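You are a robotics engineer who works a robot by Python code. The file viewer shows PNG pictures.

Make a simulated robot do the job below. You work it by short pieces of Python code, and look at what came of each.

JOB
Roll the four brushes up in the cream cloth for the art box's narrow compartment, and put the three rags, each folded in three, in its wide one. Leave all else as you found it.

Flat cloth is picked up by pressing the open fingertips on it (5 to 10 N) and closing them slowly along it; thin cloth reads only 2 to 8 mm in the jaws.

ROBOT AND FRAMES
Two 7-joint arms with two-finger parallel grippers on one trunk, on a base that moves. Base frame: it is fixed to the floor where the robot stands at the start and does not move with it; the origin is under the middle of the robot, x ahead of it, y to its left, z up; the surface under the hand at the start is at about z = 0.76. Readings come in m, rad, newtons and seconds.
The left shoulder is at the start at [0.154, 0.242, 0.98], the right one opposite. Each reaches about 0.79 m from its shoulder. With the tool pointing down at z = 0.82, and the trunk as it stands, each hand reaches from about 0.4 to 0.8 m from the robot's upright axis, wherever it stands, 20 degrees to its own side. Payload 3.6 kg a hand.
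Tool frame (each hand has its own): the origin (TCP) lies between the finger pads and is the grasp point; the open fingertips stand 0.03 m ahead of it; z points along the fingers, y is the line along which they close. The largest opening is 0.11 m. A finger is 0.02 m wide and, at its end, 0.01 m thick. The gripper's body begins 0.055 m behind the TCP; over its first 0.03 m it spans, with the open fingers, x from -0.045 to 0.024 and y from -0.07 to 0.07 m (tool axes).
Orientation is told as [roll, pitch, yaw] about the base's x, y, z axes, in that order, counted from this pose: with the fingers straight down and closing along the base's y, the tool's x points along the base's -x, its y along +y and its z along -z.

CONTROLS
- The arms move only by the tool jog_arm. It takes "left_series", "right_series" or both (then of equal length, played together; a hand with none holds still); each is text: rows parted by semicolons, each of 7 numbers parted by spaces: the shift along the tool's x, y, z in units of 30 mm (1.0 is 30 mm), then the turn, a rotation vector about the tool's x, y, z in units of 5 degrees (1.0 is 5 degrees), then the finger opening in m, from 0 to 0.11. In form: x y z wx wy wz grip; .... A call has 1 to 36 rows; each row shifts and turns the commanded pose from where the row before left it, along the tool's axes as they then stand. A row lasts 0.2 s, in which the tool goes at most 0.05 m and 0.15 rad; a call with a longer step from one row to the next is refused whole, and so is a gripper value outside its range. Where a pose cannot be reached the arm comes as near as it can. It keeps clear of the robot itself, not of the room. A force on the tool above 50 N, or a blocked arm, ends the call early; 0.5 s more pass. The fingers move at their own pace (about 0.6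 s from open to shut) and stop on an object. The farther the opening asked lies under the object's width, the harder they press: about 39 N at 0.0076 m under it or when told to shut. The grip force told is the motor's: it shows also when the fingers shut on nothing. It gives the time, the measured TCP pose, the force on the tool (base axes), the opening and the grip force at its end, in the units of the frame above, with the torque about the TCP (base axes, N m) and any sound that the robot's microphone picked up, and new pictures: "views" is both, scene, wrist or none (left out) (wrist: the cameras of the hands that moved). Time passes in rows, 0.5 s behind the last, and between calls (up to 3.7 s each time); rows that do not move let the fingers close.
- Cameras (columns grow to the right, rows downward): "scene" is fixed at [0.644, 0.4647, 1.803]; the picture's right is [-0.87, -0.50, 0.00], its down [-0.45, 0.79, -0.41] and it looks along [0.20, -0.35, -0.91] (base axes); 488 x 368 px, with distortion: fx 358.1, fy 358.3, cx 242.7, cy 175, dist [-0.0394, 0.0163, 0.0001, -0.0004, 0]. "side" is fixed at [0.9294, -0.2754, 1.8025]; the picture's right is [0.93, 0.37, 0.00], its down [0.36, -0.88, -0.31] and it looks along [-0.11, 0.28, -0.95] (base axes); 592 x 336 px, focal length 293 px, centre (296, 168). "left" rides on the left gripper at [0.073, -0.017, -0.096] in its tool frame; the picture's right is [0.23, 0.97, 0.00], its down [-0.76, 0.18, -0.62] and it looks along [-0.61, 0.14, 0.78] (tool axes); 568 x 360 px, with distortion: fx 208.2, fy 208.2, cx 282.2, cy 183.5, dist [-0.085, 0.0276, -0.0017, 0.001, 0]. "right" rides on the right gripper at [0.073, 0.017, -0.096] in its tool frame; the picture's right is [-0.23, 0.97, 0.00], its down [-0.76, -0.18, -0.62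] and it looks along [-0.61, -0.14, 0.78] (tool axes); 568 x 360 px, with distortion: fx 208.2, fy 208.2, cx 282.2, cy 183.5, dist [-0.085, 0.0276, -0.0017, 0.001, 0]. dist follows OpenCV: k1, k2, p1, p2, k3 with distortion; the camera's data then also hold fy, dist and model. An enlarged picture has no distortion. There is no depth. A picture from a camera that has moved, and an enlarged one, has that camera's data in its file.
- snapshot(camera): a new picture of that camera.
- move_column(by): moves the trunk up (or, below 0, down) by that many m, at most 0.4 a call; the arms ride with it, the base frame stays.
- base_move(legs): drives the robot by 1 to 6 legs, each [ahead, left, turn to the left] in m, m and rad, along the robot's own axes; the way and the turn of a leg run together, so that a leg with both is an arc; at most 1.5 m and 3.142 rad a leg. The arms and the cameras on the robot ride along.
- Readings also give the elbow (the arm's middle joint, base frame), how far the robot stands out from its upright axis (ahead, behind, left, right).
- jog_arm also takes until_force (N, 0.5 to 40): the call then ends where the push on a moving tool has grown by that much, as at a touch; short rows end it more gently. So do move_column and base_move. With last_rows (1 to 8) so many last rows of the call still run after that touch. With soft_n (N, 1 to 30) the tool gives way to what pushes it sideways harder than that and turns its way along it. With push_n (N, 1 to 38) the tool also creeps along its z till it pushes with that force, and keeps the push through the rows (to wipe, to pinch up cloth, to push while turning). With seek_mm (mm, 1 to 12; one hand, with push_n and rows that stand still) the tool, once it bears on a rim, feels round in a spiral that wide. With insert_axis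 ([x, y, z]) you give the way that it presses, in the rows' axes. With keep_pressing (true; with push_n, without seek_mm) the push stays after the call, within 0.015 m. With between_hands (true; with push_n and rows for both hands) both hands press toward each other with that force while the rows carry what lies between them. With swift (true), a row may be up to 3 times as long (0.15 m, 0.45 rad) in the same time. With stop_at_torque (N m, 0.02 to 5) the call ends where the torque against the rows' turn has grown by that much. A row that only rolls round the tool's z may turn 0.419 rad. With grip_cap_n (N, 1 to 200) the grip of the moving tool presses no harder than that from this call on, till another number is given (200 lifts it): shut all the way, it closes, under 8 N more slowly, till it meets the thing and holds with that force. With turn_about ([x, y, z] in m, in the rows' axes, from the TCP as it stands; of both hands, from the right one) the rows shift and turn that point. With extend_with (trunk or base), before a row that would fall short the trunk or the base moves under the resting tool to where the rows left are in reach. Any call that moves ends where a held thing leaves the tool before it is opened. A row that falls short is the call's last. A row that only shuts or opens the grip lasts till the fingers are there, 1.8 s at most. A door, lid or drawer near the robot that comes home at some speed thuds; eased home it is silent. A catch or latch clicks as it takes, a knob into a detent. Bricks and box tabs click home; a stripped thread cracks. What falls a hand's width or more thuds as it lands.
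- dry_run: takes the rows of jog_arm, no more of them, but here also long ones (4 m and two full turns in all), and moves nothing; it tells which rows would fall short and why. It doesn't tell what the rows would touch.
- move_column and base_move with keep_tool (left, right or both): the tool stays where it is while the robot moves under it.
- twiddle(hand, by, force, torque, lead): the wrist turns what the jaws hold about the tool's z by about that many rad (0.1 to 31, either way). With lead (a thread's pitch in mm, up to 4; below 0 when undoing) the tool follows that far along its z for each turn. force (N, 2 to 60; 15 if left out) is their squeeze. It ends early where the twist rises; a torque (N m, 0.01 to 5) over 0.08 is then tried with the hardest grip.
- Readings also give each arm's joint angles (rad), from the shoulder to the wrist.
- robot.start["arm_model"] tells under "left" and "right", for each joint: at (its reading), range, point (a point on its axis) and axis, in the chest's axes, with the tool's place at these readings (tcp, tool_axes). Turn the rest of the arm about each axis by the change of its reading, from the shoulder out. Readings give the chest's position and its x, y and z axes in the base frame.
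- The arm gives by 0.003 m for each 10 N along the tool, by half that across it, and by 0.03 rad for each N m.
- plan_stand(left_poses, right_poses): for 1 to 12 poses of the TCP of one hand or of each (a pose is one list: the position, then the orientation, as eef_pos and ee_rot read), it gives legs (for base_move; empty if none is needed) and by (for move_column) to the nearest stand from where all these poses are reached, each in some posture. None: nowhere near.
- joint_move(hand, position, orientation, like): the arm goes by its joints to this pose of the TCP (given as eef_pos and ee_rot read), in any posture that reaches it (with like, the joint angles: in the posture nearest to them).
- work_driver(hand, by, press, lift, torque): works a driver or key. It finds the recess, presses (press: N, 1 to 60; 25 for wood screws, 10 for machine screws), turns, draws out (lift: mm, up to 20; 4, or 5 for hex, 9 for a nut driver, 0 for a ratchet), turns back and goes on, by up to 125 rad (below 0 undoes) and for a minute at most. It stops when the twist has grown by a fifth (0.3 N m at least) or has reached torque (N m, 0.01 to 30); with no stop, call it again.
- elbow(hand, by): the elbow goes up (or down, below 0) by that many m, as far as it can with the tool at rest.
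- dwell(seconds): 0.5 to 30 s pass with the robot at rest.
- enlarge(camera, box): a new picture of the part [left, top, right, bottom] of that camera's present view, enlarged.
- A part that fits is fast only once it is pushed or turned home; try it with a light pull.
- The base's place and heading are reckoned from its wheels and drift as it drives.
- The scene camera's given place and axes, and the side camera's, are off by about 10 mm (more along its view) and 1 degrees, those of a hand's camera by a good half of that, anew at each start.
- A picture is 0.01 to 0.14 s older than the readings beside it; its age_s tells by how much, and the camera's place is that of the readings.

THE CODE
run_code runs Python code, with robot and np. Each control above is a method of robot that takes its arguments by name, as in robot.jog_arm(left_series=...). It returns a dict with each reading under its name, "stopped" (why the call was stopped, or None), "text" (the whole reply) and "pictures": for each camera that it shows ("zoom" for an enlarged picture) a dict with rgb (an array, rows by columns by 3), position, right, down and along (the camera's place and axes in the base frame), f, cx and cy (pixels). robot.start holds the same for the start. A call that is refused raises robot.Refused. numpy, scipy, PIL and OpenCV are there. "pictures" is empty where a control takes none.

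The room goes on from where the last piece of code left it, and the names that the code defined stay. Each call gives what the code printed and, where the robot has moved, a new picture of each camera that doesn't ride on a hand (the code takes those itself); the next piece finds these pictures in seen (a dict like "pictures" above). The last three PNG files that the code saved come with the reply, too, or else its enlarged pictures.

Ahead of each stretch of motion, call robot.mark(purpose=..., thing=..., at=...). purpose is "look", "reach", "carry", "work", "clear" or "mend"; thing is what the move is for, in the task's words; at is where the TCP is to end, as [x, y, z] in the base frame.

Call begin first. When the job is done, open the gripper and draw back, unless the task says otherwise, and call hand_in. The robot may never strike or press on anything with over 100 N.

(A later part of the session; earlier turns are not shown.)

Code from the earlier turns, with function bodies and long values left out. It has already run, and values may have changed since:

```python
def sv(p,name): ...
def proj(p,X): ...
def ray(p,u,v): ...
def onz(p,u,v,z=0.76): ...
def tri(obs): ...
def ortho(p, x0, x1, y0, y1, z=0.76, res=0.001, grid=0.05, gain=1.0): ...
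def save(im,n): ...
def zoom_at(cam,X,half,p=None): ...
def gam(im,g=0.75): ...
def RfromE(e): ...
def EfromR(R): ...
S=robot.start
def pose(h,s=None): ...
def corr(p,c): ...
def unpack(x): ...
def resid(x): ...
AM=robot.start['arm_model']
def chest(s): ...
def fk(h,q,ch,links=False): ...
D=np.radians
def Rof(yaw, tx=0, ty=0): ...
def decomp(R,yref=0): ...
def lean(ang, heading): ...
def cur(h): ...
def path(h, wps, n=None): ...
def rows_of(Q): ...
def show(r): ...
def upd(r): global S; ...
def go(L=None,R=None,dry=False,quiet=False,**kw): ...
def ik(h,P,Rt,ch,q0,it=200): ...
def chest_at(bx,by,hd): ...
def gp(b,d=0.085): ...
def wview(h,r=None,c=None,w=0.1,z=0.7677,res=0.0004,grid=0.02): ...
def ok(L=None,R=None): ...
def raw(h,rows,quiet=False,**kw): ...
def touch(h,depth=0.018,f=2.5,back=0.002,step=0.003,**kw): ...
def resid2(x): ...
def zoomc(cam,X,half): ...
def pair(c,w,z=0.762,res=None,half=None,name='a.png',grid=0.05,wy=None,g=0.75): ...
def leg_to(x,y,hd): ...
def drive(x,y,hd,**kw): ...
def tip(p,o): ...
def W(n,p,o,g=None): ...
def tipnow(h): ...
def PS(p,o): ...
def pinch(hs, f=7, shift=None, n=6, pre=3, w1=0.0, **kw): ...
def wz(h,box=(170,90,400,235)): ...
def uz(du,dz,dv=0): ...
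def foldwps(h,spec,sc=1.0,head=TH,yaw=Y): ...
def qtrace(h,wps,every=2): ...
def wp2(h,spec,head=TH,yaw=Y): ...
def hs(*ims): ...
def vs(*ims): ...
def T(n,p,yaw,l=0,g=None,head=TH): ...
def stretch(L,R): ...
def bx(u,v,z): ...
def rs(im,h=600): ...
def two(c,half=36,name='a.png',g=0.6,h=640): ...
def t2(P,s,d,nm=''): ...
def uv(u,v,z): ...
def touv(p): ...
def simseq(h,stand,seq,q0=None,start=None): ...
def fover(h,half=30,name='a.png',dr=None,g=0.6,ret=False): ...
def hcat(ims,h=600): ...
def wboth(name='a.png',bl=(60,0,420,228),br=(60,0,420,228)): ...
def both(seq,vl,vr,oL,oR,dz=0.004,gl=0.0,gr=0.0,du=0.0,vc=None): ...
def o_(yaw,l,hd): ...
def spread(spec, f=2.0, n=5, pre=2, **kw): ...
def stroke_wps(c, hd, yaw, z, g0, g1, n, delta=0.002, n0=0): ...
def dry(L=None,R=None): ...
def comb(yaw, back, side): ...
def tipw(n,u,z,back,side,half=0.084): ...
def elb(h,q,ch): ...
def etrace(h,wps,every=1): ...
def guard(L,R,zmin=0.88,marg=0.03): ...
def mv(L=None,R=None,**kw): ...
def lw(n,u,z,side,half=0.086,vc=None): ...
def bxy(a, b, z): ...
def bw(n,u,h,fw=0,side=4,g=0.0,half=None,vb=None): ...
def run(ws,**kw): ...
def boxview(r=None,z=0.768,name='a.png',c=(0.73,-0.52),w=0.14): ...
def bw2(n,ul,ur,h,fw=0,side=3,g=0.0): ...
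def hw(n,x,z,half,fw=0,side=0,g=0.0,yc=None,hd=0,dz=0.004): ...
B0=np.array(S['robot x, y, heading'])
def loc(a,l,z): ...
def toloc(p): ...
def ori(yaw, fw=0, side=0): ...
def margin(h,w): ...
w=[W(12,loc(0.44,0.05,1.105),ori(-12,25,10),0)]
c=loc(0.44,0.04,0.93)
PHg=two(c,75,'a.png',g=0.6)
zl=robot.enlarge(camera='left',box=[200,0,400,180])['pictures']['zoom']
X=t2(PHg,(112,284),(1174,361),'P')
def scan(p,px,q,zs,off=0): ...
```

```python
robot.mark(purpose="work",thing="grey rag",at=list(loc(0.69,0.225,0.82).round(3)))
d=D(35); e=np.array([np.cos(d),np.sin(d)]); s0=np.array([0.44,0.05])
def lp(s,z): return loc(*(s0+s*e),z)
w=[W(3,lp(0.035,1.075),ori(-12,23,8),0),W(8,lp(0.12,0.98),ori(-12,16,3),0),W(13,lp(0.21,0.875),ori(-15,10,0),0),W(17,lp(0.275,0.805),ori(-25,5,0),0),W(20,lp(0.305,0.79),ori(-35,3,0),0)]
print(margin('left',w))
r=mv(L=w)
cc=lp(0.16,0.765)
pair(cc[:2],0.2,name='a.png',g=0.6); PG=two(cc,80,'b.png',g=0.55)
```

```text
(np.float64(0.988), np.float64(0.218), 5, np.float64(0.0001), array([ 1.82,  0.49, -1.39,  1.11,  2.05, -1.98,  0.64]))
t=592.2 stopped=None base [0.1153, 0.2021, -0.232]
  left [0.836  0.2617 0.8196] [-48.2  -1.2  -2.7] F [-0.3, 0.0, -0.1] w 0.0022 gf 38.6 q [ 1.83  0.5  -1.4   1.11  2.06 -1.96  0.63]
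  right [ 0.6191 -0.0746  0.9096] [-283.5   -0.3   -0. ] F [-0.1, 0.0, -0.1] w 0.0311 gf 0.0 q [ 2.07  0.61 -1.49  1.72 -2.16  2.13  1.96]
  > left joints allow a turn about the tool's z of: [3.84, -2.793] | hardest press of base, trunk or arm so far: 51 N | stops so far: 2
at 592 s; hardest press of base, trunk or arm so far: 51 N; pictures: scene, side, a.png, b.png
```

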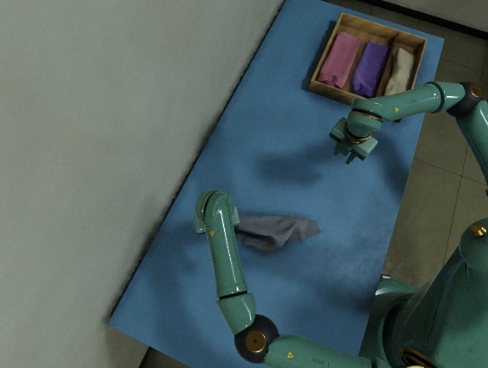

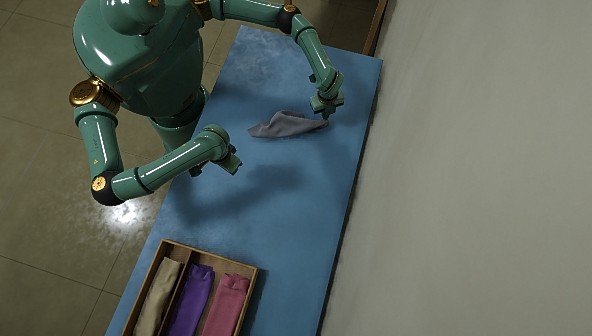

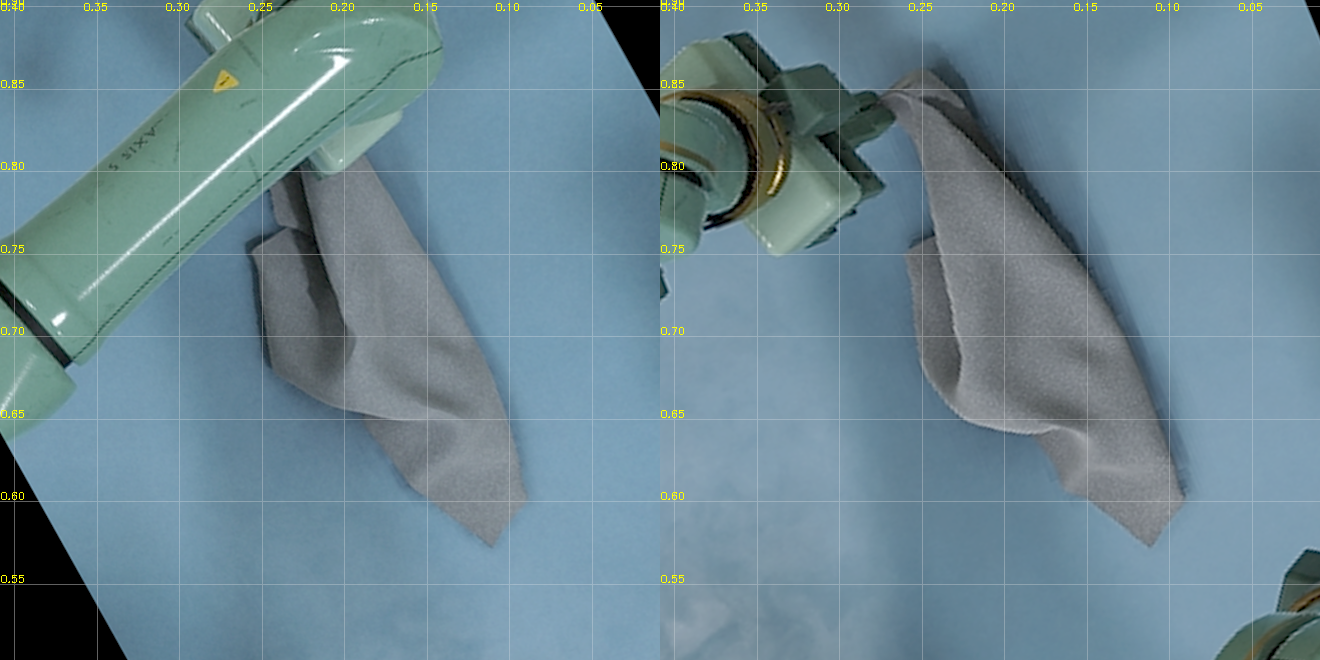

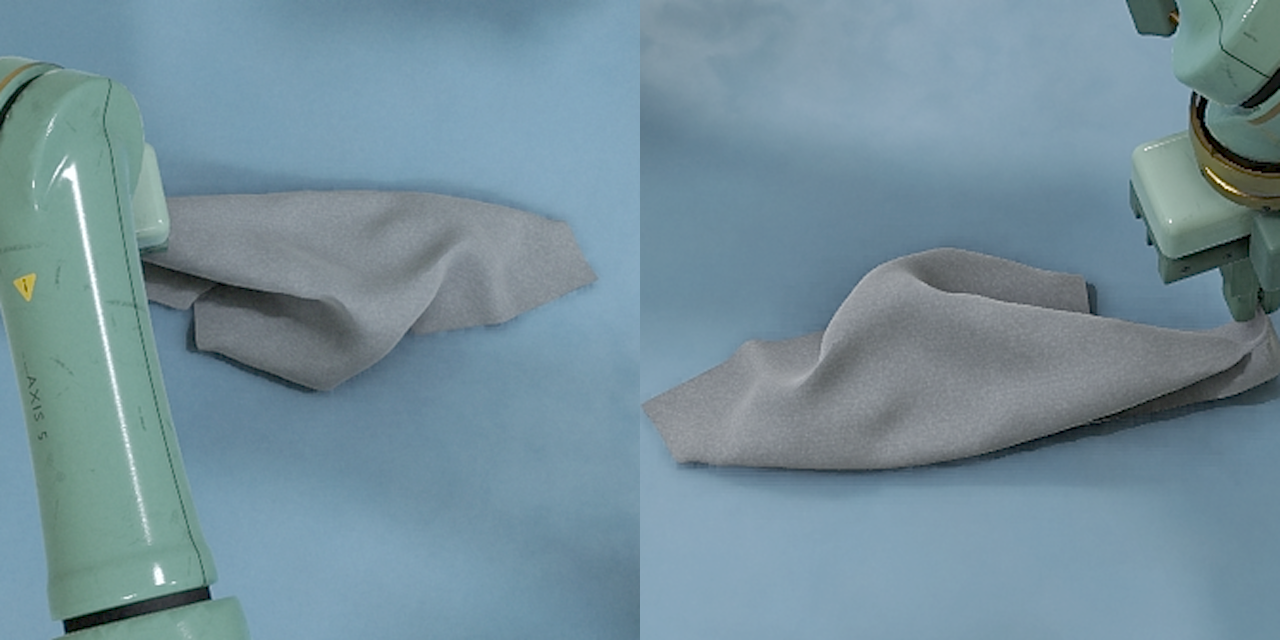

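```python
robot.mark(purpose="work",thing="grey rag",at=[0.63,0.45,0.82])
w=[W(4,[0.80,0.305,0.825],ori(-45,3,0),0),W(9,[0.725,0.37,0.84],ori(-62,3,0),0),W(14,[0.66,0.425,0.81],ori(-75,2,0),0),W(17,[0.635,0.45,0.79],ori(-80,0,0),0)]
print(margin('left',w))
r=mv(L=w)
cc=np.array([0.64,0.27,0.765])
pair(cc[:2],0.2,name='a.png',g=0.6); PG=two(cc,80,'b.png',g=0.55)
```

```text
(np.float64(0.99), np.float64(0.348), 4, np.float64(0.0002), array([ 1.66,  1.38, -1.3 ,  2.16,  2.2 , -1.98,  0.04]))
t=595.9 stopped=None base [0.1153, 0.2021, -0.232]
  left [0.6354 0.4504 0.8201] [-93.2   0.3  -0.2] F [0.5, -0.2, 0.0] w 0.0022 gf 38.3 q [ 1.67  1.38 -1.3   2.17  2.19 -1.98  0.04]
  right [ 0.6189 -0.0744  0.9097] [-283.5   -0.3   -0. ] F [-0.1, 0.1, -0.3] w 0.0311 gf 0.1 q [ 2.07  0.61 -1.49  1.72 -2.16  2.13  1.96]
  > left joints allow a turn about the tool's z of: [3.142, -2.967] | hardest press of base, trunk or arm so far: 51 N | stops so far: 2
at 597 s; hardest press of base, trunk or arm so far: 51 N; pictures: scene, side, a.png, b.png
```

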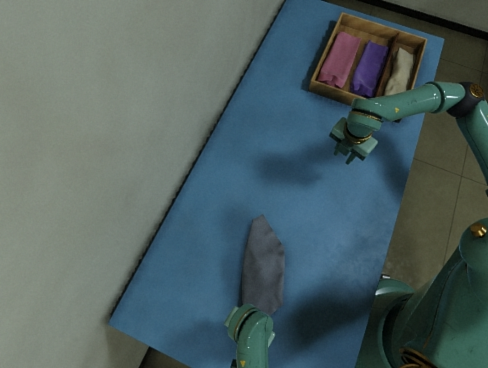

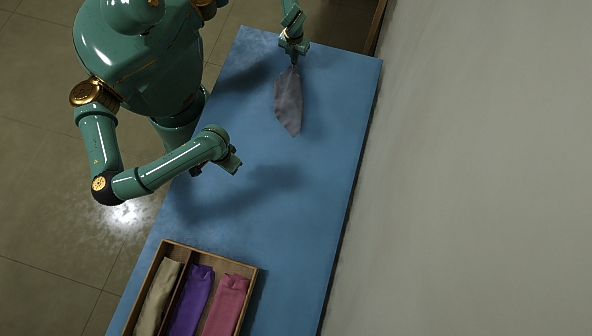

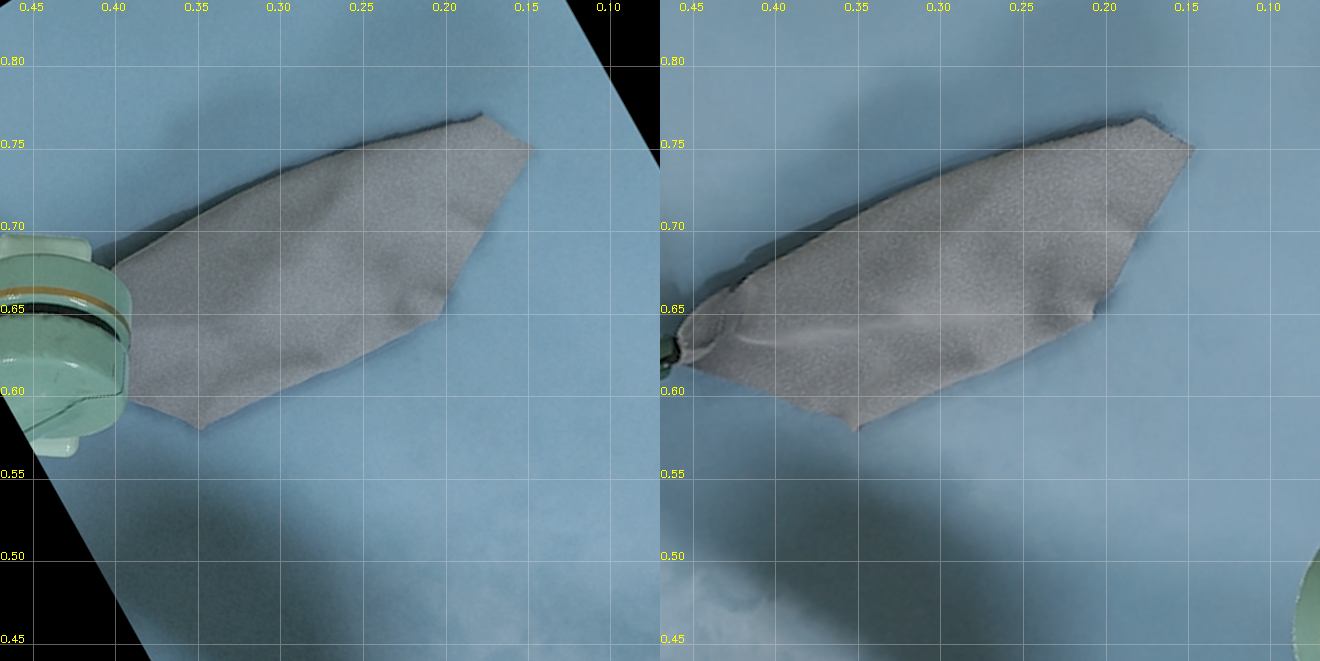

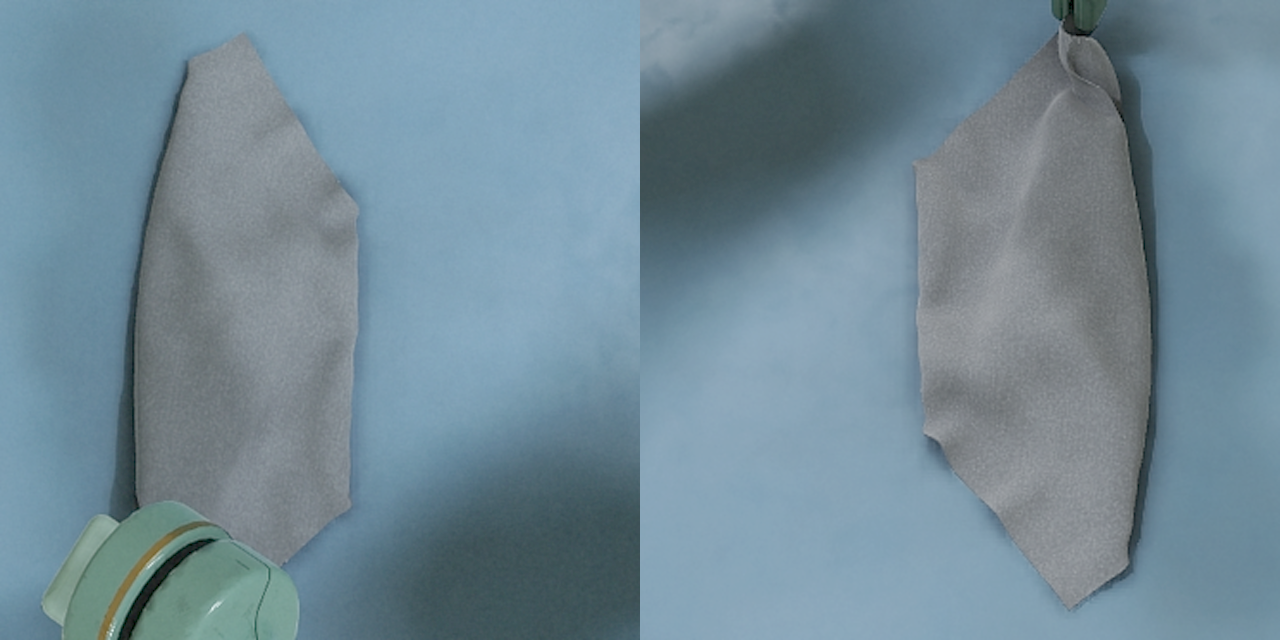

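```python
robot.mark(purpose="mend",thing="grey rag",at=list(loc(0.48,0.12,1.15).round(3)))
for yaw,fw,sd in [(-40,27,-9),(-45,28,-7),(-50,29,-4)]:
    w=[W(4,[0.635,0.43,0.88],ori(-72,6,0),0),W(10,[0.63,0.33,1.03],ori(-56,18,-3),0),W(17,loc(0.49,0.12,1.125),ori(yaw,fw,sd),0)]
    print(margin('left',w))
w=[W(4,[0.635,0.43,0.88],ori(-72,6,0),0),W(10,[0.63,0.33,1.03],ori(-56,18,-3),0),W(18,loc(0.49,0.12,1.125),ori(-45,28,-7),0)]
r=mv(L=w)
```

```text
(np.float64(0.997), np.float64(0.066), 5, np.float64(0.0), array([ 2.74,  0.46, -1.5 ,  1.76,  2.8 , -2.4 ,  1.5 ]))
(np.float64(0.997), np.float64(0.069), 5, np.float64(0.0001), array([ 2.71,  0.49, -1.45,  1.78,  2.77, -2.4 ,  1.43]))
(np.float64(0.997), np.float64(0.07), 5, np.float64(0.0), array([ 2.66,  0.52, -1.39,  1.81,  2.74, -2.39,  1.36]))
t=600.6 stopped=None base [0.1153, 0.2021, -0.232]
  left [0.6056 0.2068 1.1524] [-58.7   0.  -28.6] F [-0.1, 0.3, -0.2] w 0.0022 gf 39.0 q [ 2.76  0.49 -1.5   1.78  2.76 -2.33  1.36]
  right [ 0.619  -0.0745  0.9096] [-283.5   -0.3   -0. ] F [0.0, 0.1, -0.1] w 0.0311 gf 0.1 q [ 2.07  0.61 -1.49  1.72 -2.16  2.13  1.96]
  > left joints allow a turn about the tool's z of: [4.538, -1.745] | hardest press of base, trunk or arm so far: 51 N | stops so far: 2
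at 601 s; hardest press of base, trunk or arm so far: 51 N; pictures: scene, side
```

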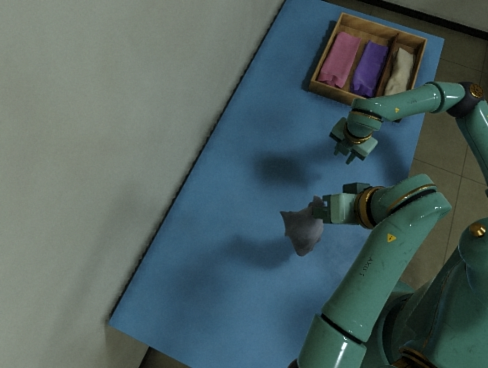

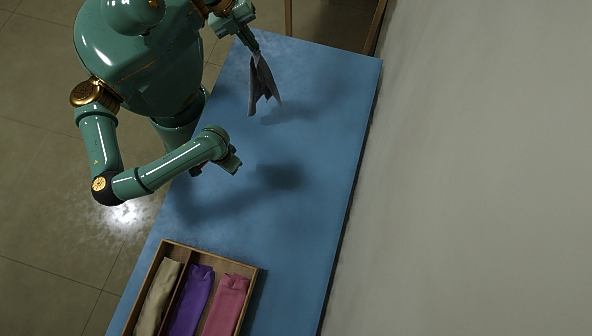

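```python
c=loc(0.49,0.11,0.95)
PHg=two(c,75,'a.png',g=0.6)
zl=robot.enlarge(camera='left',box=[100,0,460,228])['pictures']['zoom']
save(gam(zl['rgb']),'b.png')
```

```text
at 603 s; hardest press of base, trunk or arm so far: 51 N; pictures: a.png, b.png
```

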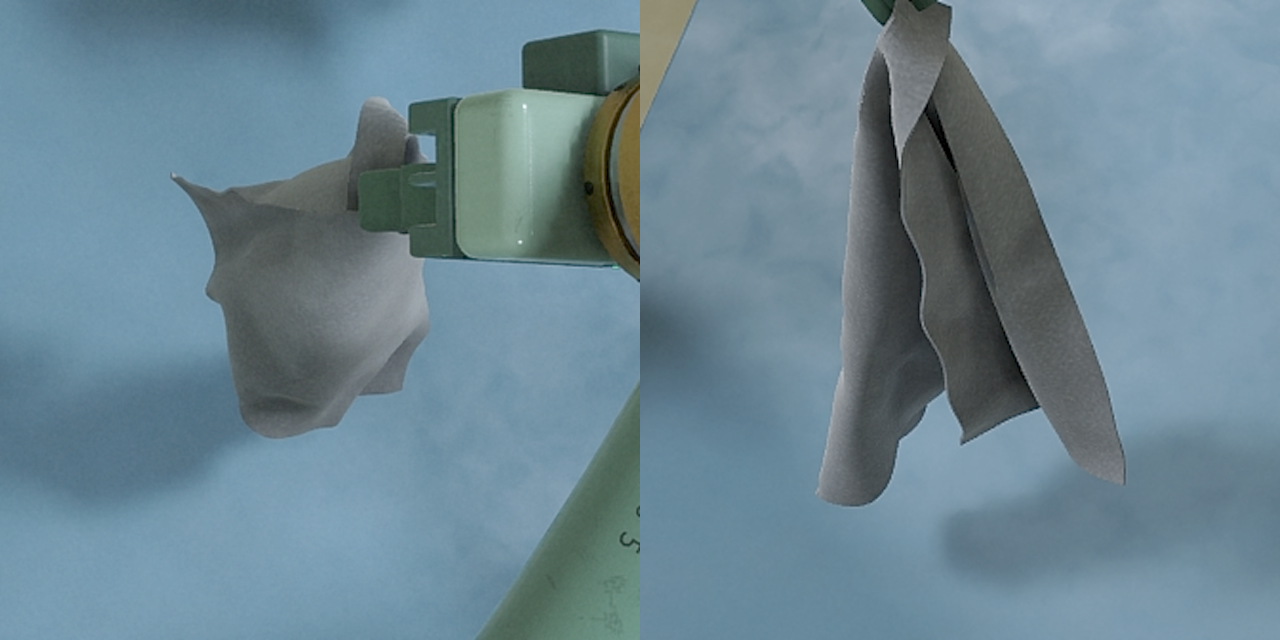

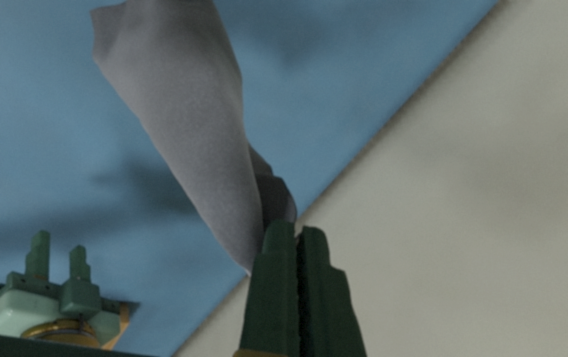

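```python
PHg=two(c,75,'a.png',g=0.6)
scan(PHg[1],(962-640,443),PHg[0],(0.88,0.90,0.91,0.92,0.93))
scan(PHg[1],(1040-640,407),PHg[0],(0.87,0.89,0.91))
X=t2(PHg,(174,176),(1125,484),'P'); print(toloc(X).round(3),np.linalg.norm(X-tipnow('left')))
X=t2(PHg,(402,390),(817,494),'C'); print(toloc(X).round(3),np.linalg.norm(X-tipnow('left')))
X=t2(PHg,(376,97),(900,150),'fold'); print(toloc(X).round(3))
print(AM['right']['range'])
```

```text
(322, 443) 0.88 [0.491 0.098] dist 0.247 [304. 328.]
(322, 443) 0.9 [0.5  0.09] dist 0.228 [307. 293.]
(322, 443) 0.91 [0.504 0.086] dist 0.219 [308. 274.]
(322, 443) 0.92 [0.508 0.082] dist 0.21 [309. 256.]
(322, 443) 0.93 [0.513 0.078] dist 0.202 [311. 237.]
(400, 407) 0.87 [0.504 0.135] dist 0.257 [230. 373.]
(400, 407) 0.89 [0.512 0.127] dist 0.237 [233. 338.]
(400, 407) 0.91 [0.52  0.118] dist 0.218 [236. 301.]
P [0.7005 0.1657 0.9332] [0.0009 0.0009]
[0.578 0.099] 0.21295759876321538
C [0.5522 0.1676 0.819 ] [0.0066 0.0066]
[0.433 0.067] 0.31684247875580307
fold [0.6334 0.163  1.1157] [0.0032 0.0032]
[0.513 0.081]
[[-1.15192, 2.96706], [-0.40143, 2.56563], [-2.56563, 2.56563], [0.03491, 2.51327], [-2.86234, 2.86234], [-2.86234, 2.86234], [-3.00197, 3.00197]]
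at 605 s; hardest press of base, trunk or arm so far: 51 N; pictures: a.png
```

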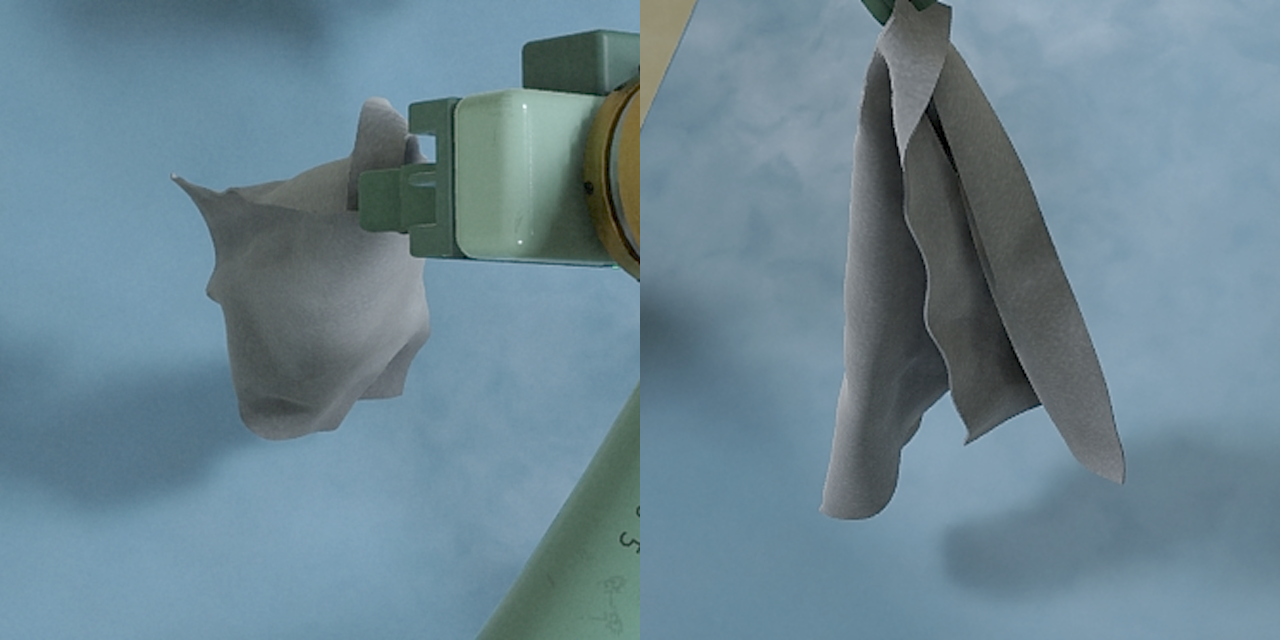

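```python
oQ=ori(-273,0,-58)
w=[W(5,loc(0.53,-0.08,0.915),ori(-271,0,-28),0.045),W(11,loc(0.504,0.022,0.945),oQ,0.045)]
print(margin('right',w), margin('right',w+[W(16,loc(0.508,0.108,0.91),oQ,0.045)]))
robot.mark(purpose="reach",thing="grey rag",at=list(loc(0.508,0.083,0.925).round(3)))
r=mv(R=w,views='wrist')
zr=robot.enlarge(camera='right',box=[150,20,420,191])['pictures']['zoom']
PH2=two(loc(0.5,0.07,0.95),50,'a.png',g=0.6)
save(hcat([gam(r['pictures']['right']['rgb']),gam(zr['rgb'])],500),'b.png')
```

```text
(np.float64(0.905), np.float64(0.518), 7, np.float64(0.0001), array([ 1.46,  0.53, -0.82,  1.98, -1.87,  1.42,  2.48])) (np.float64(0.89), np.float64(0.427), 7, np.float64(0.0001), array([ 1.46,  0.32, -0.96,  1.86, -2.03,  1.31,  2.58]))
t=607.7 stopped=None base [0.1153, 0.2021, -0.232]
  left [0.6049 0.2066 1.1517] [-58.7   0.  -28.6] F [-0.3, 0.2, -0.1] w 0.0022 gf 38.9 q [ 2.76  0.49 -1.5   1.78  2.76 -2.33  1.36]
  right [0.6054 0.0833 0.9617] [-286.1   56.7  -13.1] F [-0.1, -0.4, -0.4] w 0.0432 gf 0.2 q [ 1.46  0.53 -0.82  1.98 -1.87  1.42  2.48]
  > right joints allow a turn about the tool's z of: [0.524, -5.411] | hardest press of base, trunk or arm so far: 51 N | stops so far: 2
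at 608 s; hardest press of base, trunk or arm so far: 51 N; pictures: scene, side, a.png, b.png
```

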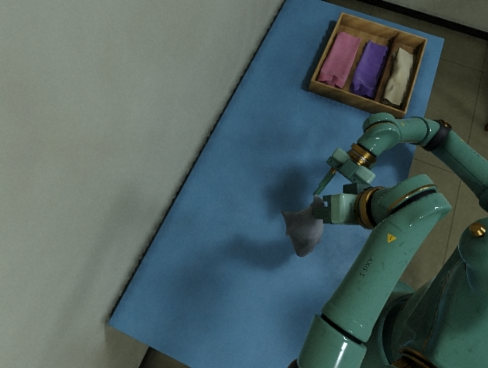

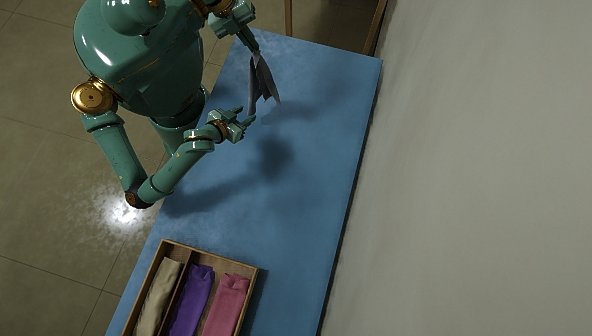

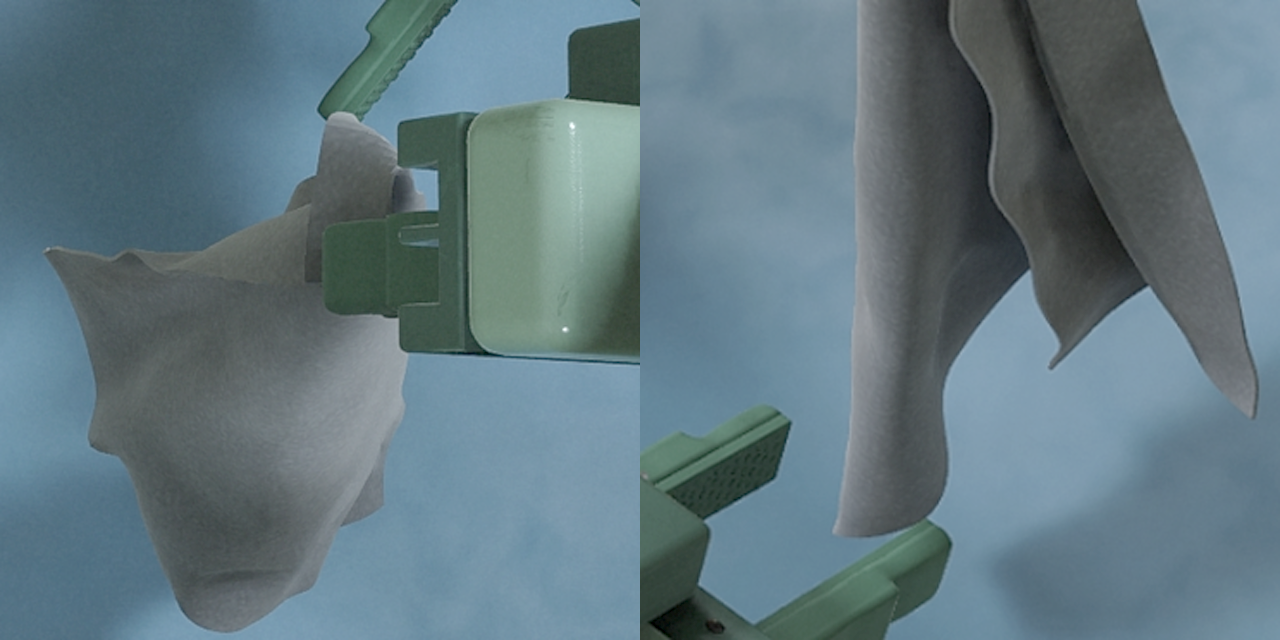

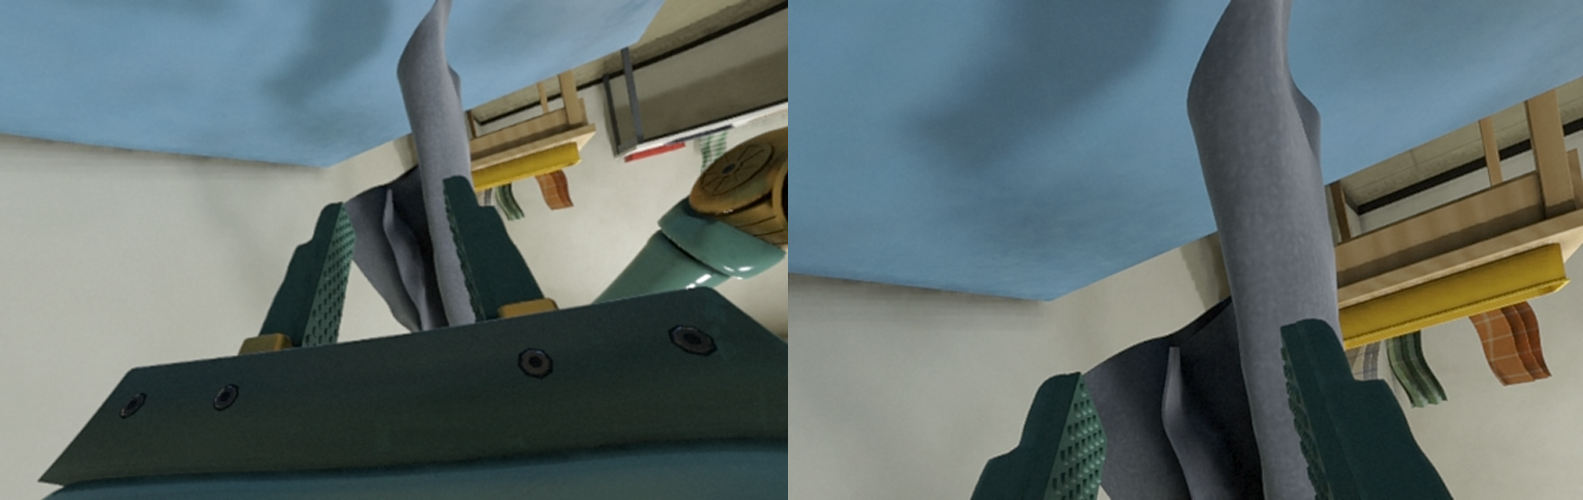

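```python
zr=robot.enlarge(camera='right',box=[220,105,340,235])['pictures']['zoom']
zs=zoomc('side',loc(0.508,0.085,0.935),22)
print(zr['rgb'].shape,zs['rgb'].shape)
save(gam(zr['rgb'],0.5),'a.png'); save(gam(zs['rgb'],0.5),'b.png')
pr=robot.snapshot(camera='right')['pictures']['right']
X,e=tri([(pr,389*568/788,190*568/788),(PH2[1],1052-640,368)]); print(X,toloc(X),e,np.linalg.norm(X-tipnow('left')))
print(toloc(tipnow('right')),tipnow('right'))
print(proj(PH2[1],np.array([pose('right')[0]+pose('right')[1]@np.array([a,s*0.0216,0.03]) for s in (-1,1) for a in (-0.01,0.01)]))+[640,0])
```

```text
(357, 568, 3) (336, 592, 3)
[0.6352 0.1692 0.9247] [0.5134 0.0875] [0.0032512949750179774, 0.0032512949750180746] 0.20476168887938132
[0.5041 0.0225] [0.6112 0.1081 0.9459]
[[932.4851 494.9998]
 [913.2711 553.2684]
 [802.1803 402.6577]
 [784.9249 461.9048]]
at 608 s; hardest press of base, trunk or arm so far: 51 N; pictures: a.png, b.png
```

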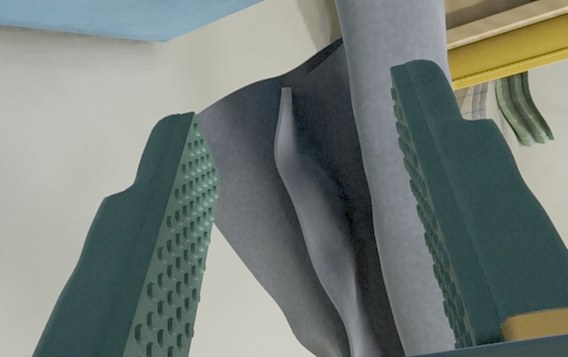

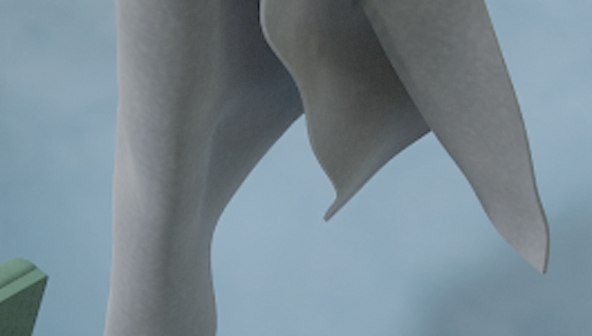

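```python
Pp,Rr=pose('right')
pts=np.array([Pp+Rr@np.array([a,0.0216+0.001,0.03]) for a in (-0.009,0.009)])
print(proj(PH2[1],pts)+[640,0])
act=np.array([[791,422],[778,478]])-[640,0]
from scipy.optimize import least_squares
f=lambda d:(proj(PH2[1],pts+[d[0],d[1],0])-act).ravel()
dd=least_squares(f,[0,0]).x; print('true - told',dd.round(4))
zs2=dict(zs); zs2['position']=list(np.array(zs['position'])-[dd[0],dd[1],0])
XQ,e=tri([(zr,286,88),(zs2,327,220)]); print('Q',XQ.round(4),toloc(XQ).round(4),e,np.linalg.norm(XQ-tipnow('left')),'tool',(Rr.T@(XQ-Pp)).round(4))
for nm,a,b in [('edge2 a',(276,155),(312,150)),('edge2 b',(300,210),(303,100)),('QC',(318,62),(430,130)),('QC2',(340,40),(430,130))]:
    X,e=tri([(zr,*a),(zs2,*b)]); print(nm,toloc(X).round(4),X[2].round(4),np.round(e,4))
nx=np.array([np.cos(B0[2]),np.sin(B0[2]),0])
for px in [(338,207),(380,165),(430,130),(336,192),(312,150),(303,100),(262,30)]:
    d=ray(zs2,*px); p0=np.array(zs2['position'])
    out=[]
    for da in (-0.006,0,0.006,0.012):
        t=(np.dot(XQ-p0,nx)+da)/np.dot(d,nx); X=p0+t*d; out.append((np.r_[toloc(X),X[2]].round(3).tolist(),proj(zr,X[None])[0].round().tolist()))
    print(px,out)
```

```text
[[798.3095 403.5367]
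 [782.8201 456.8787]]
true - told [ 0.001  -0.0059]
Q [0.6354 0.1743 0.9242] [0.5125 0.0925] [0.0019313218605602673, 0.0019313218605605475] 0.2044065969049587 tool [-0.0188 -0.0077  0.1009]
edge2 a [0.5163 0.0928] 0.9507 [0.0048 0.0048]
edge2 b [0.5141 0.0941] 0.9727 [0.003 0.003]
QC [0.5062 0.1366] 0.9089 [0.0073 0.0073]
QC2 [0.4982 0.1415] 0.8998 [0.0112 0.0112]
(338, 207) [([0.506, 0.104, 0.905], [289.0, 37.0]), ([0.512, 0.098, 0.919], [280.0, 76.0]), ([0.518, 0.093, 0.933], [272.0, 115.0]), ([0.524, 0.087, 0.948], [263.0, 155.0])]
(380, 165) [([0.506, 0.122, 0.901], [293.0, 36.0]), ([0.512, 0.116, 0.916], [285.0, 72.0]), ([0.518, 0.11, 0.93], [277.0, 108.0]), ([0.524, 0.104, 0.944], [269.0, 146.0])]
(430, 130) [([0.506, 0.142, 0.891], [294.0, 21.0]), ([0.512, 0.136, 0.905], [286.0, 54.0]), ([0.518, 0.13, 0.919], [279.0, 87.0]), ([0.524, 0.123, 0.934], [271.0, 122.0])]
(336, 192) [([0.506, 0.104, 0.912], [293.0, 56.0]), ([0.512, 0.099, 0.926], [285.0, 94.0]), ([0.518, 0.093, 0.94], [276.0, 133.0]), ([0.524, 0.087, 0.954], [267.0, 173.0])]
(312, 150) [([0.506, 0.099, 0.94], [308.0, 125.0]), ([0.512, 0.093, 0.954], [300.0, 163.0]), ([0.518, 0.087, 0.967], [291.0, 203.0]), ([0.524, 0.082, 0.981], [282.0, 244.0])]
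(303, 100) [([0.506, 0.099, 0.963], [322.0, 182.0]), ([0.512, 0.093, 0.976], [313.0, 220.0]), ([0.518, 0.088, 0.99], [305.0, 259.0]), ([0.524, 0.082, 1.003], [296.0, 299.0])]
(262, 30) [([0.506, 0.09, 1.005], [345.0, 290.0]), ([0.512, 0.085, 1.018], [336.0, 328.0]), ([0.518, 0.079, 1.03], [327.0, 368.0]), ([0.524, 0.074, 1.043], [318.0, 409.0])]
at 608 s; hardest press of base, trunk or arm so far: 51 N; pictures: none, as the robot has not moved
```

```python
robot.mark(purpose="reach",thing="grey rag",at=list(tip(loc(0.514,0.115,0.927),oQ).round(3)))
r=mv(R=[W(3,loc(0.513,0.062,0.945),oQ,0.032),W(7,loc(0.514,0.115,0.927),oQ,0.03)],views='wrist')
zr=robot.enlarge(camera='right',box=[200,80,380,240])['pictures']['zoom']
PH3=two(loc(0.514,0.10,0.935),26,'a.png',g=0.55)
save(gam(zr['rgb'],0.5),'b.png')
```

```text
t=609.7 stopped=None base [0.1153, 0.2021, -0.232]
  left [0.6051 0.2067 1.1516] [-58.7   0.  -28.6] F [-0.2, 0.3, 0.0] w 0.0022 gf 38.9 q [ 2.76  0.49 -1.5   1.78  2.76 -2.33  1.36]
  right [0.6365 0.1708 0.942 ] [-286.4   56.1  -13.6] F [0.0, -0.5, -0.1] w 0.0292 gf 0.0 q [ 1.5   0.29 -0.95  1.82 -2.03  1.34  2.58]
  > right joints allow a turn about the tool's z of: [0.873, -5.585] | hardest press of base, trunk or arm so far: 51 N | stops so far: 2
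at 611 s; hardest press of base, trunk or arm so far: 51 N; pictures: scene, side, a.png, b.png
```

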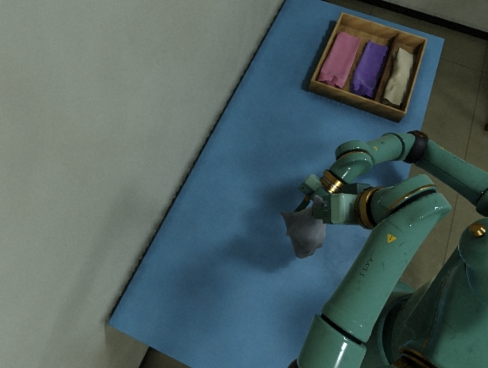

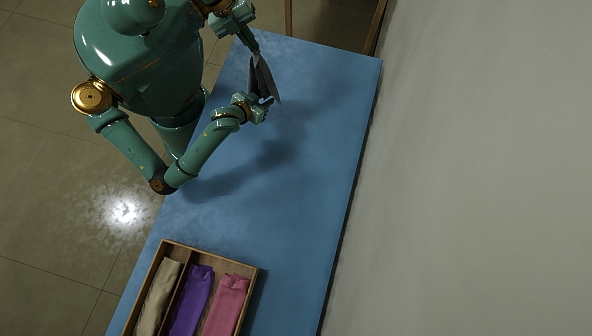

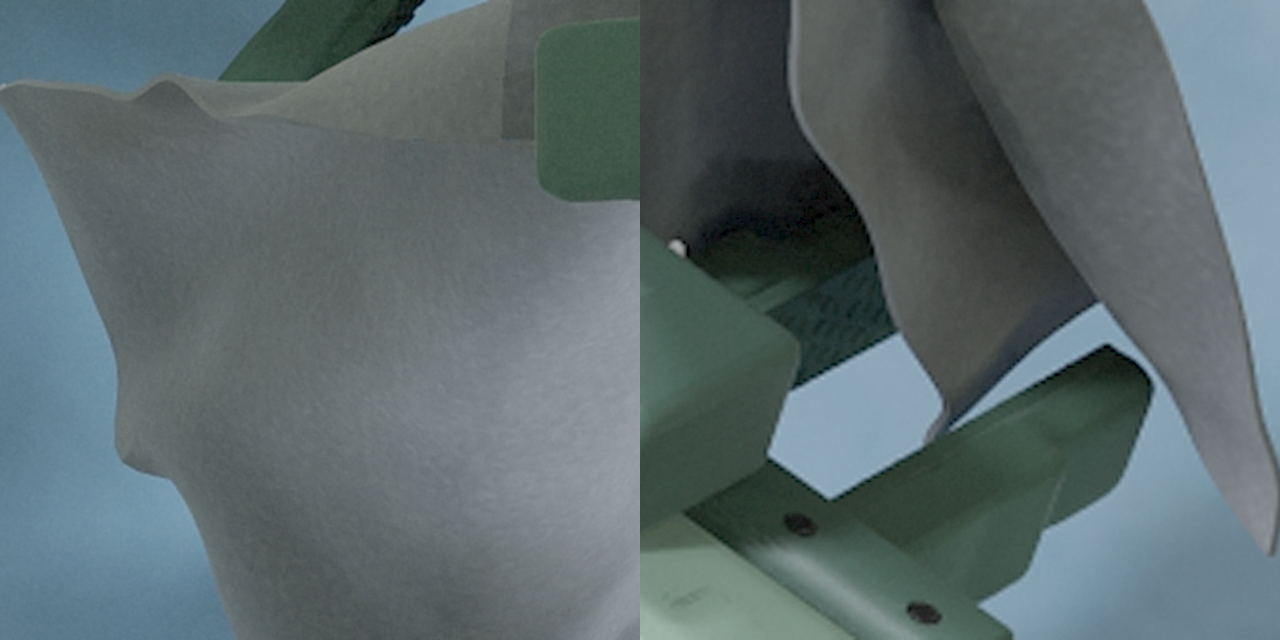

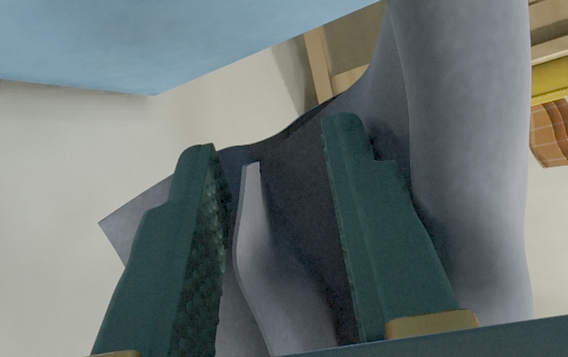

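```python
Pp,Rr=pose('right')
X,e=tri([(pr,389*568/788,190*568/788),(zr,252,163)]); print(toloc(X).round(4),X[2],e,'tool',(Rr.T@(X-Pp)).round(4))
q=dict(PH3[1]); q['position']=list(np.array(q['position'])-[dd[0],dd[1],0])
X,e=tri([(q,930-640,440),(zr,252,163)]); print(toloc(X).round(4),X[2],e,'tool',(Rr.T@(X-Pp)).round(4))
for y in (-0.0146,0.0146): print(proj(q,np.array([Pp+Rr@np.array([a,y,0.03]) for a in (-0.009,0.009)])).round()+[640,0])
for px in [(930,440),(1000,375),(1095,302),(900,335),(870,240)]:
    d=ray(q,px[0]-640,px[1]); p0=np.array(q['position']); o=[]
    for yy in (-0.008,-0.004,0):
        t=(np.dot(Pp-p0,Rr[:,1])+yy)/np.dot(d,Rr[:,1]); o.append((Rr.T@(p0+t*d-Pp)).round(3).tolist())
    print(px,o)
```

```text
[0.5106 0.0808] 0.9261553812508809 [0.0012538867927149662, 0.0012538867927148745] tool [0.0182 0.0029 0.0012]
[0.5147 0.0963] 0.9241089575781629 [0.00044525022372246374, 0.00044525022372253123] tool [ 0.0114 -0.0009  0.0155]
[[1101.  343.]
 [1063.  443.]]
[[940. 230.]
 [905. 332.]]
(930, 440) [[0.001, -0.008, 0.001], [0.007, -0.004, 0.009], [0.014, -0.0, 0.018]]
(1000, 375) [[-0.005, -0.008, 0.016], [0.002, -0.004, 0.025], [0.008, 0.0, 0.034]]
(1095, 302) [[-0.009, -0.008, 0.038], [-0.002, -0.004, 0.048], [0.004, -0.0, 0.057]]
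(900, 335) [[-0.026, -0.008, -0.02], [-0.02, -0.004, -0.012], [-0.014, -0.0, -0.003]]
(870, 240) [[-0.049, -0.008, -0.039], [-0.043, -0.004, -0.03], [-0.037, -0.0, -0.022]]
at 611 s; hardest press of base, trunk or arm so far: 51 N; pictures: none, as the robot has not moved
```

```python
r=raw('right',[[0,0,0,0,0,0,0.0]])
LC=0.02
def lw(n,a,z,half,fw=0,side=0,g=0.0,lc=None,dz=0.004):
    lc=LC if lc is None else lc
    return W(n,loc(a,lc+half,z),ori(-90,fw,side),g),W(n,loc(a,lc-half,z+dz),ori(-270,fw,-side),g)
eL,eR=lw(15,0.47,1.04,0.111,14,14)
wL=[W(5,loc(0.487,0.122,1.12),ori(-58,25,0),0),W(10,loc(0.48,0.126,1.09),ori(-76,20,8),0),eL]
wR=[W(5,loc(0.505,0.04,0.94),ori(-272,3,-48),0),W(10,loc(0.487,-0.04,0.99),ori(-271,9,-30),0),eR]
print(margin('left',wL),margin('right',wR))
if S['right_gripper_width']>0.0003 or True:
    zr=wz('right',(200,80,380,240)); PH3=two(loc(0.514,0.10,0.935),26,'a.png',g=0.55); save(zr,'b.png')
```

```text
t=613.3 stopped=None base [0.1153, 0.2021, -0.232]
  left [0.605  0.2067 1.1517] [-58.7   0.  -28.6] F [-0.3, 0.3, -0.1] w 0.0022 gf 39.1 q [ 2.76  0.49 -1.5   1.78  2.76 -2.33  1.36]
  right [0.6363 0.1706 0.9426] [-286.4   56.1  -13.6] F [0.0, -0.3, -0.2] w 0.0019 gf 39.6 q [ 1.5   0.29 -0.95  1.82 -2.03  1.34  2.58]
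  > right joints allow a turn about the tool's z of: [0.873, -5.585] | hardest press of base, trunk or arm so far: 51 N | stops so far: 2
(np.float64(1.095), np.float64(0.097), 5, np.float64(0.0001), array([ 2.21,  0.71, -1.06,  2.01,  2.71, -2.26,  0.66])) (np.float64(0.902), np.float64(0.424), 7, np.float64(0.0001), array([ 2.29,  0.61, -1.16,  1.96, -1.98,  2.14,  2.29]))
at 614 s; hardest press of base, trunk or arm so far: 51 N; pictures: scene, side, a.png, b.png
```

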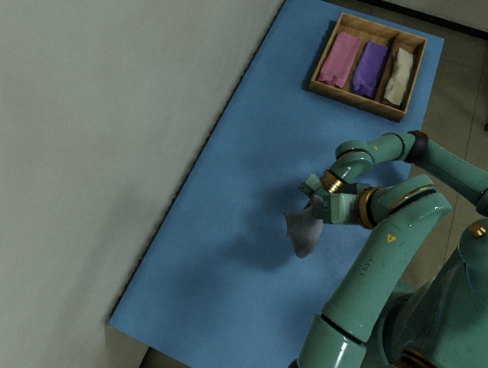

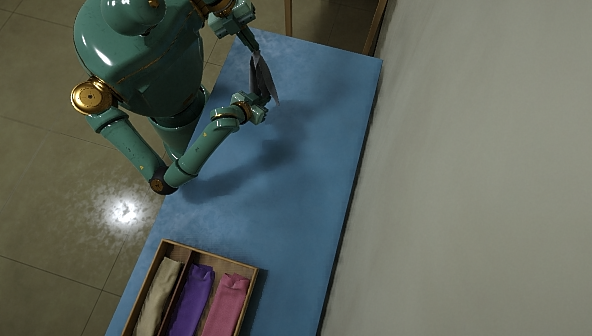

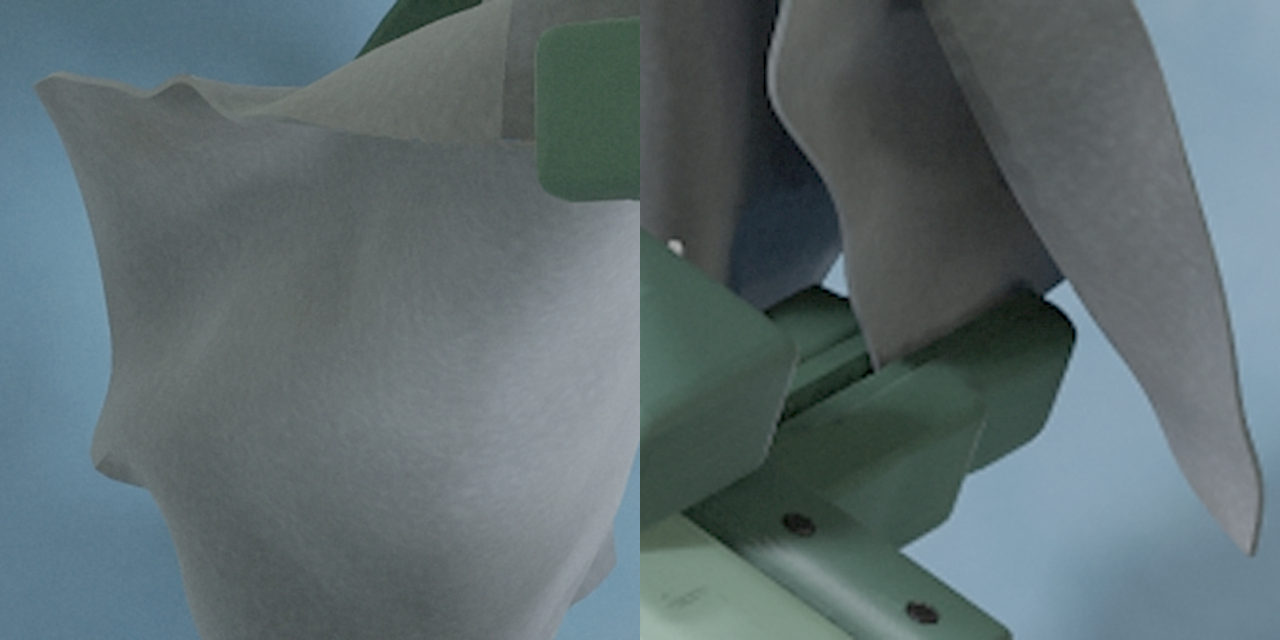

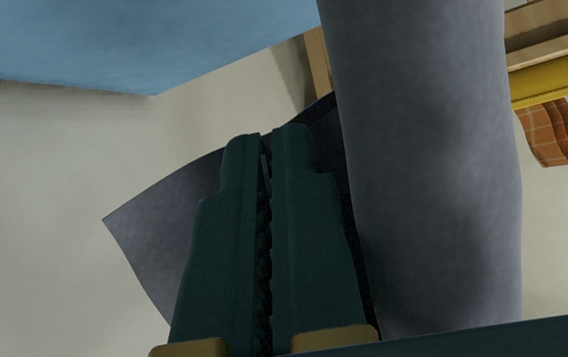

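```python
eR=W(16,loc(0.47,LC-0.111,1.04),ori(-270,14,-4),0)
eL=W(16,loc(0.47,LC+0.111,1.04),ori(-90,16,14),0)
wL=[W(5,loc(0.487,0.122,1.12),ori(-58,25,0),0),W(10,loc(0.48,0.126,1.09),ori(-76,21,8),0),eL]
wR=[W(5,loc(0.505,0.04,0.94),ori(-272,3,-45),0),W(10,loc(0.487,-0.04,0.99),ori(-271,9,-24),0),eR]
print(margin('left',wL),margin('right',wR))
robot.mark(purpose="work",thing="grey rag",at=list(eR[1].round(3)))
r=mv(L=wL,R=wR,views='wrist')
```

```text
(np.float64(1.094), np.float64(0.098), 5, np.float64(0.0001), array([ 2.2 ,  0.72, -1.05,  2.04,  2.68, -2.25,  0.67])) (np.float64(0.902), np.float64(0.424), 7, np.float64(0.0), array([ 2.41,  0.53, -1.31,  1.91, -2.02,  2.24,  2.23]))
t=617.9 stopped=None base [0.1153, 0.2021, -0.232]
  left [0.5969 0.231  1.0682] [-103.2  -17.2  -12.6] F [0.3, -0.1, 0.1] w 0.0022 gf 38.8 q [ 2.21  0.72 -1.06  2.04  2.68 -2.25  0.67]
  right [0.5446 0.005  1.0687] [-283.3    0.7  -14.3] F [0.2, 0.4, -0.2] w 0.0019 gf 39.0 q [ 2.41  0.53 -1.31  1.9  -2.02  2.24  2.23]
  > left joints allow a turn about the tool's z of: [4.014, -2.967] | right joints allow a turn about the tool's z of: [1.047, -5.236] | hardest press of base, trunk or arm so far: 51 N | stops so far: 2
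at 618 s; hardest press of base, trunk or arm so far: 51 N; pictures: scene, side
```

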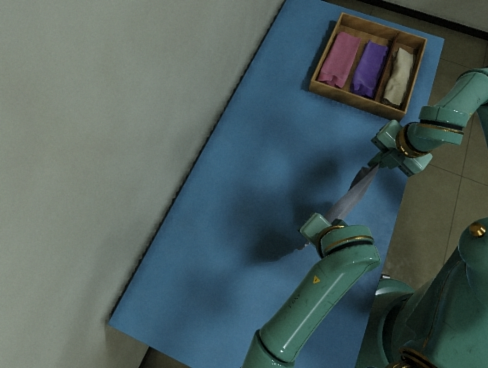

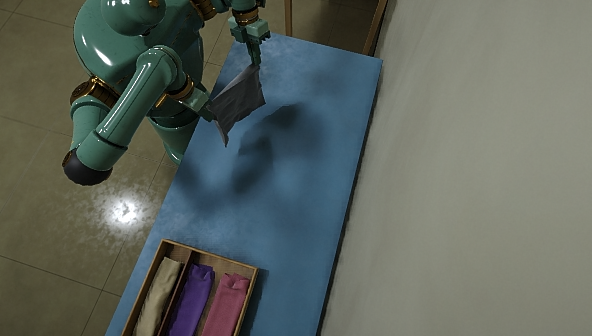

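```python
PHg=two(loc(0.47,0.02,0.93),75,'a.png',g=0.6)
wboth('b.png',(100,0,460,228),(100,0,460,228));
```

```text
at 620 s; hardest press of base, trunk or arm so far: 51 N; pictures: a.png, b.png
```

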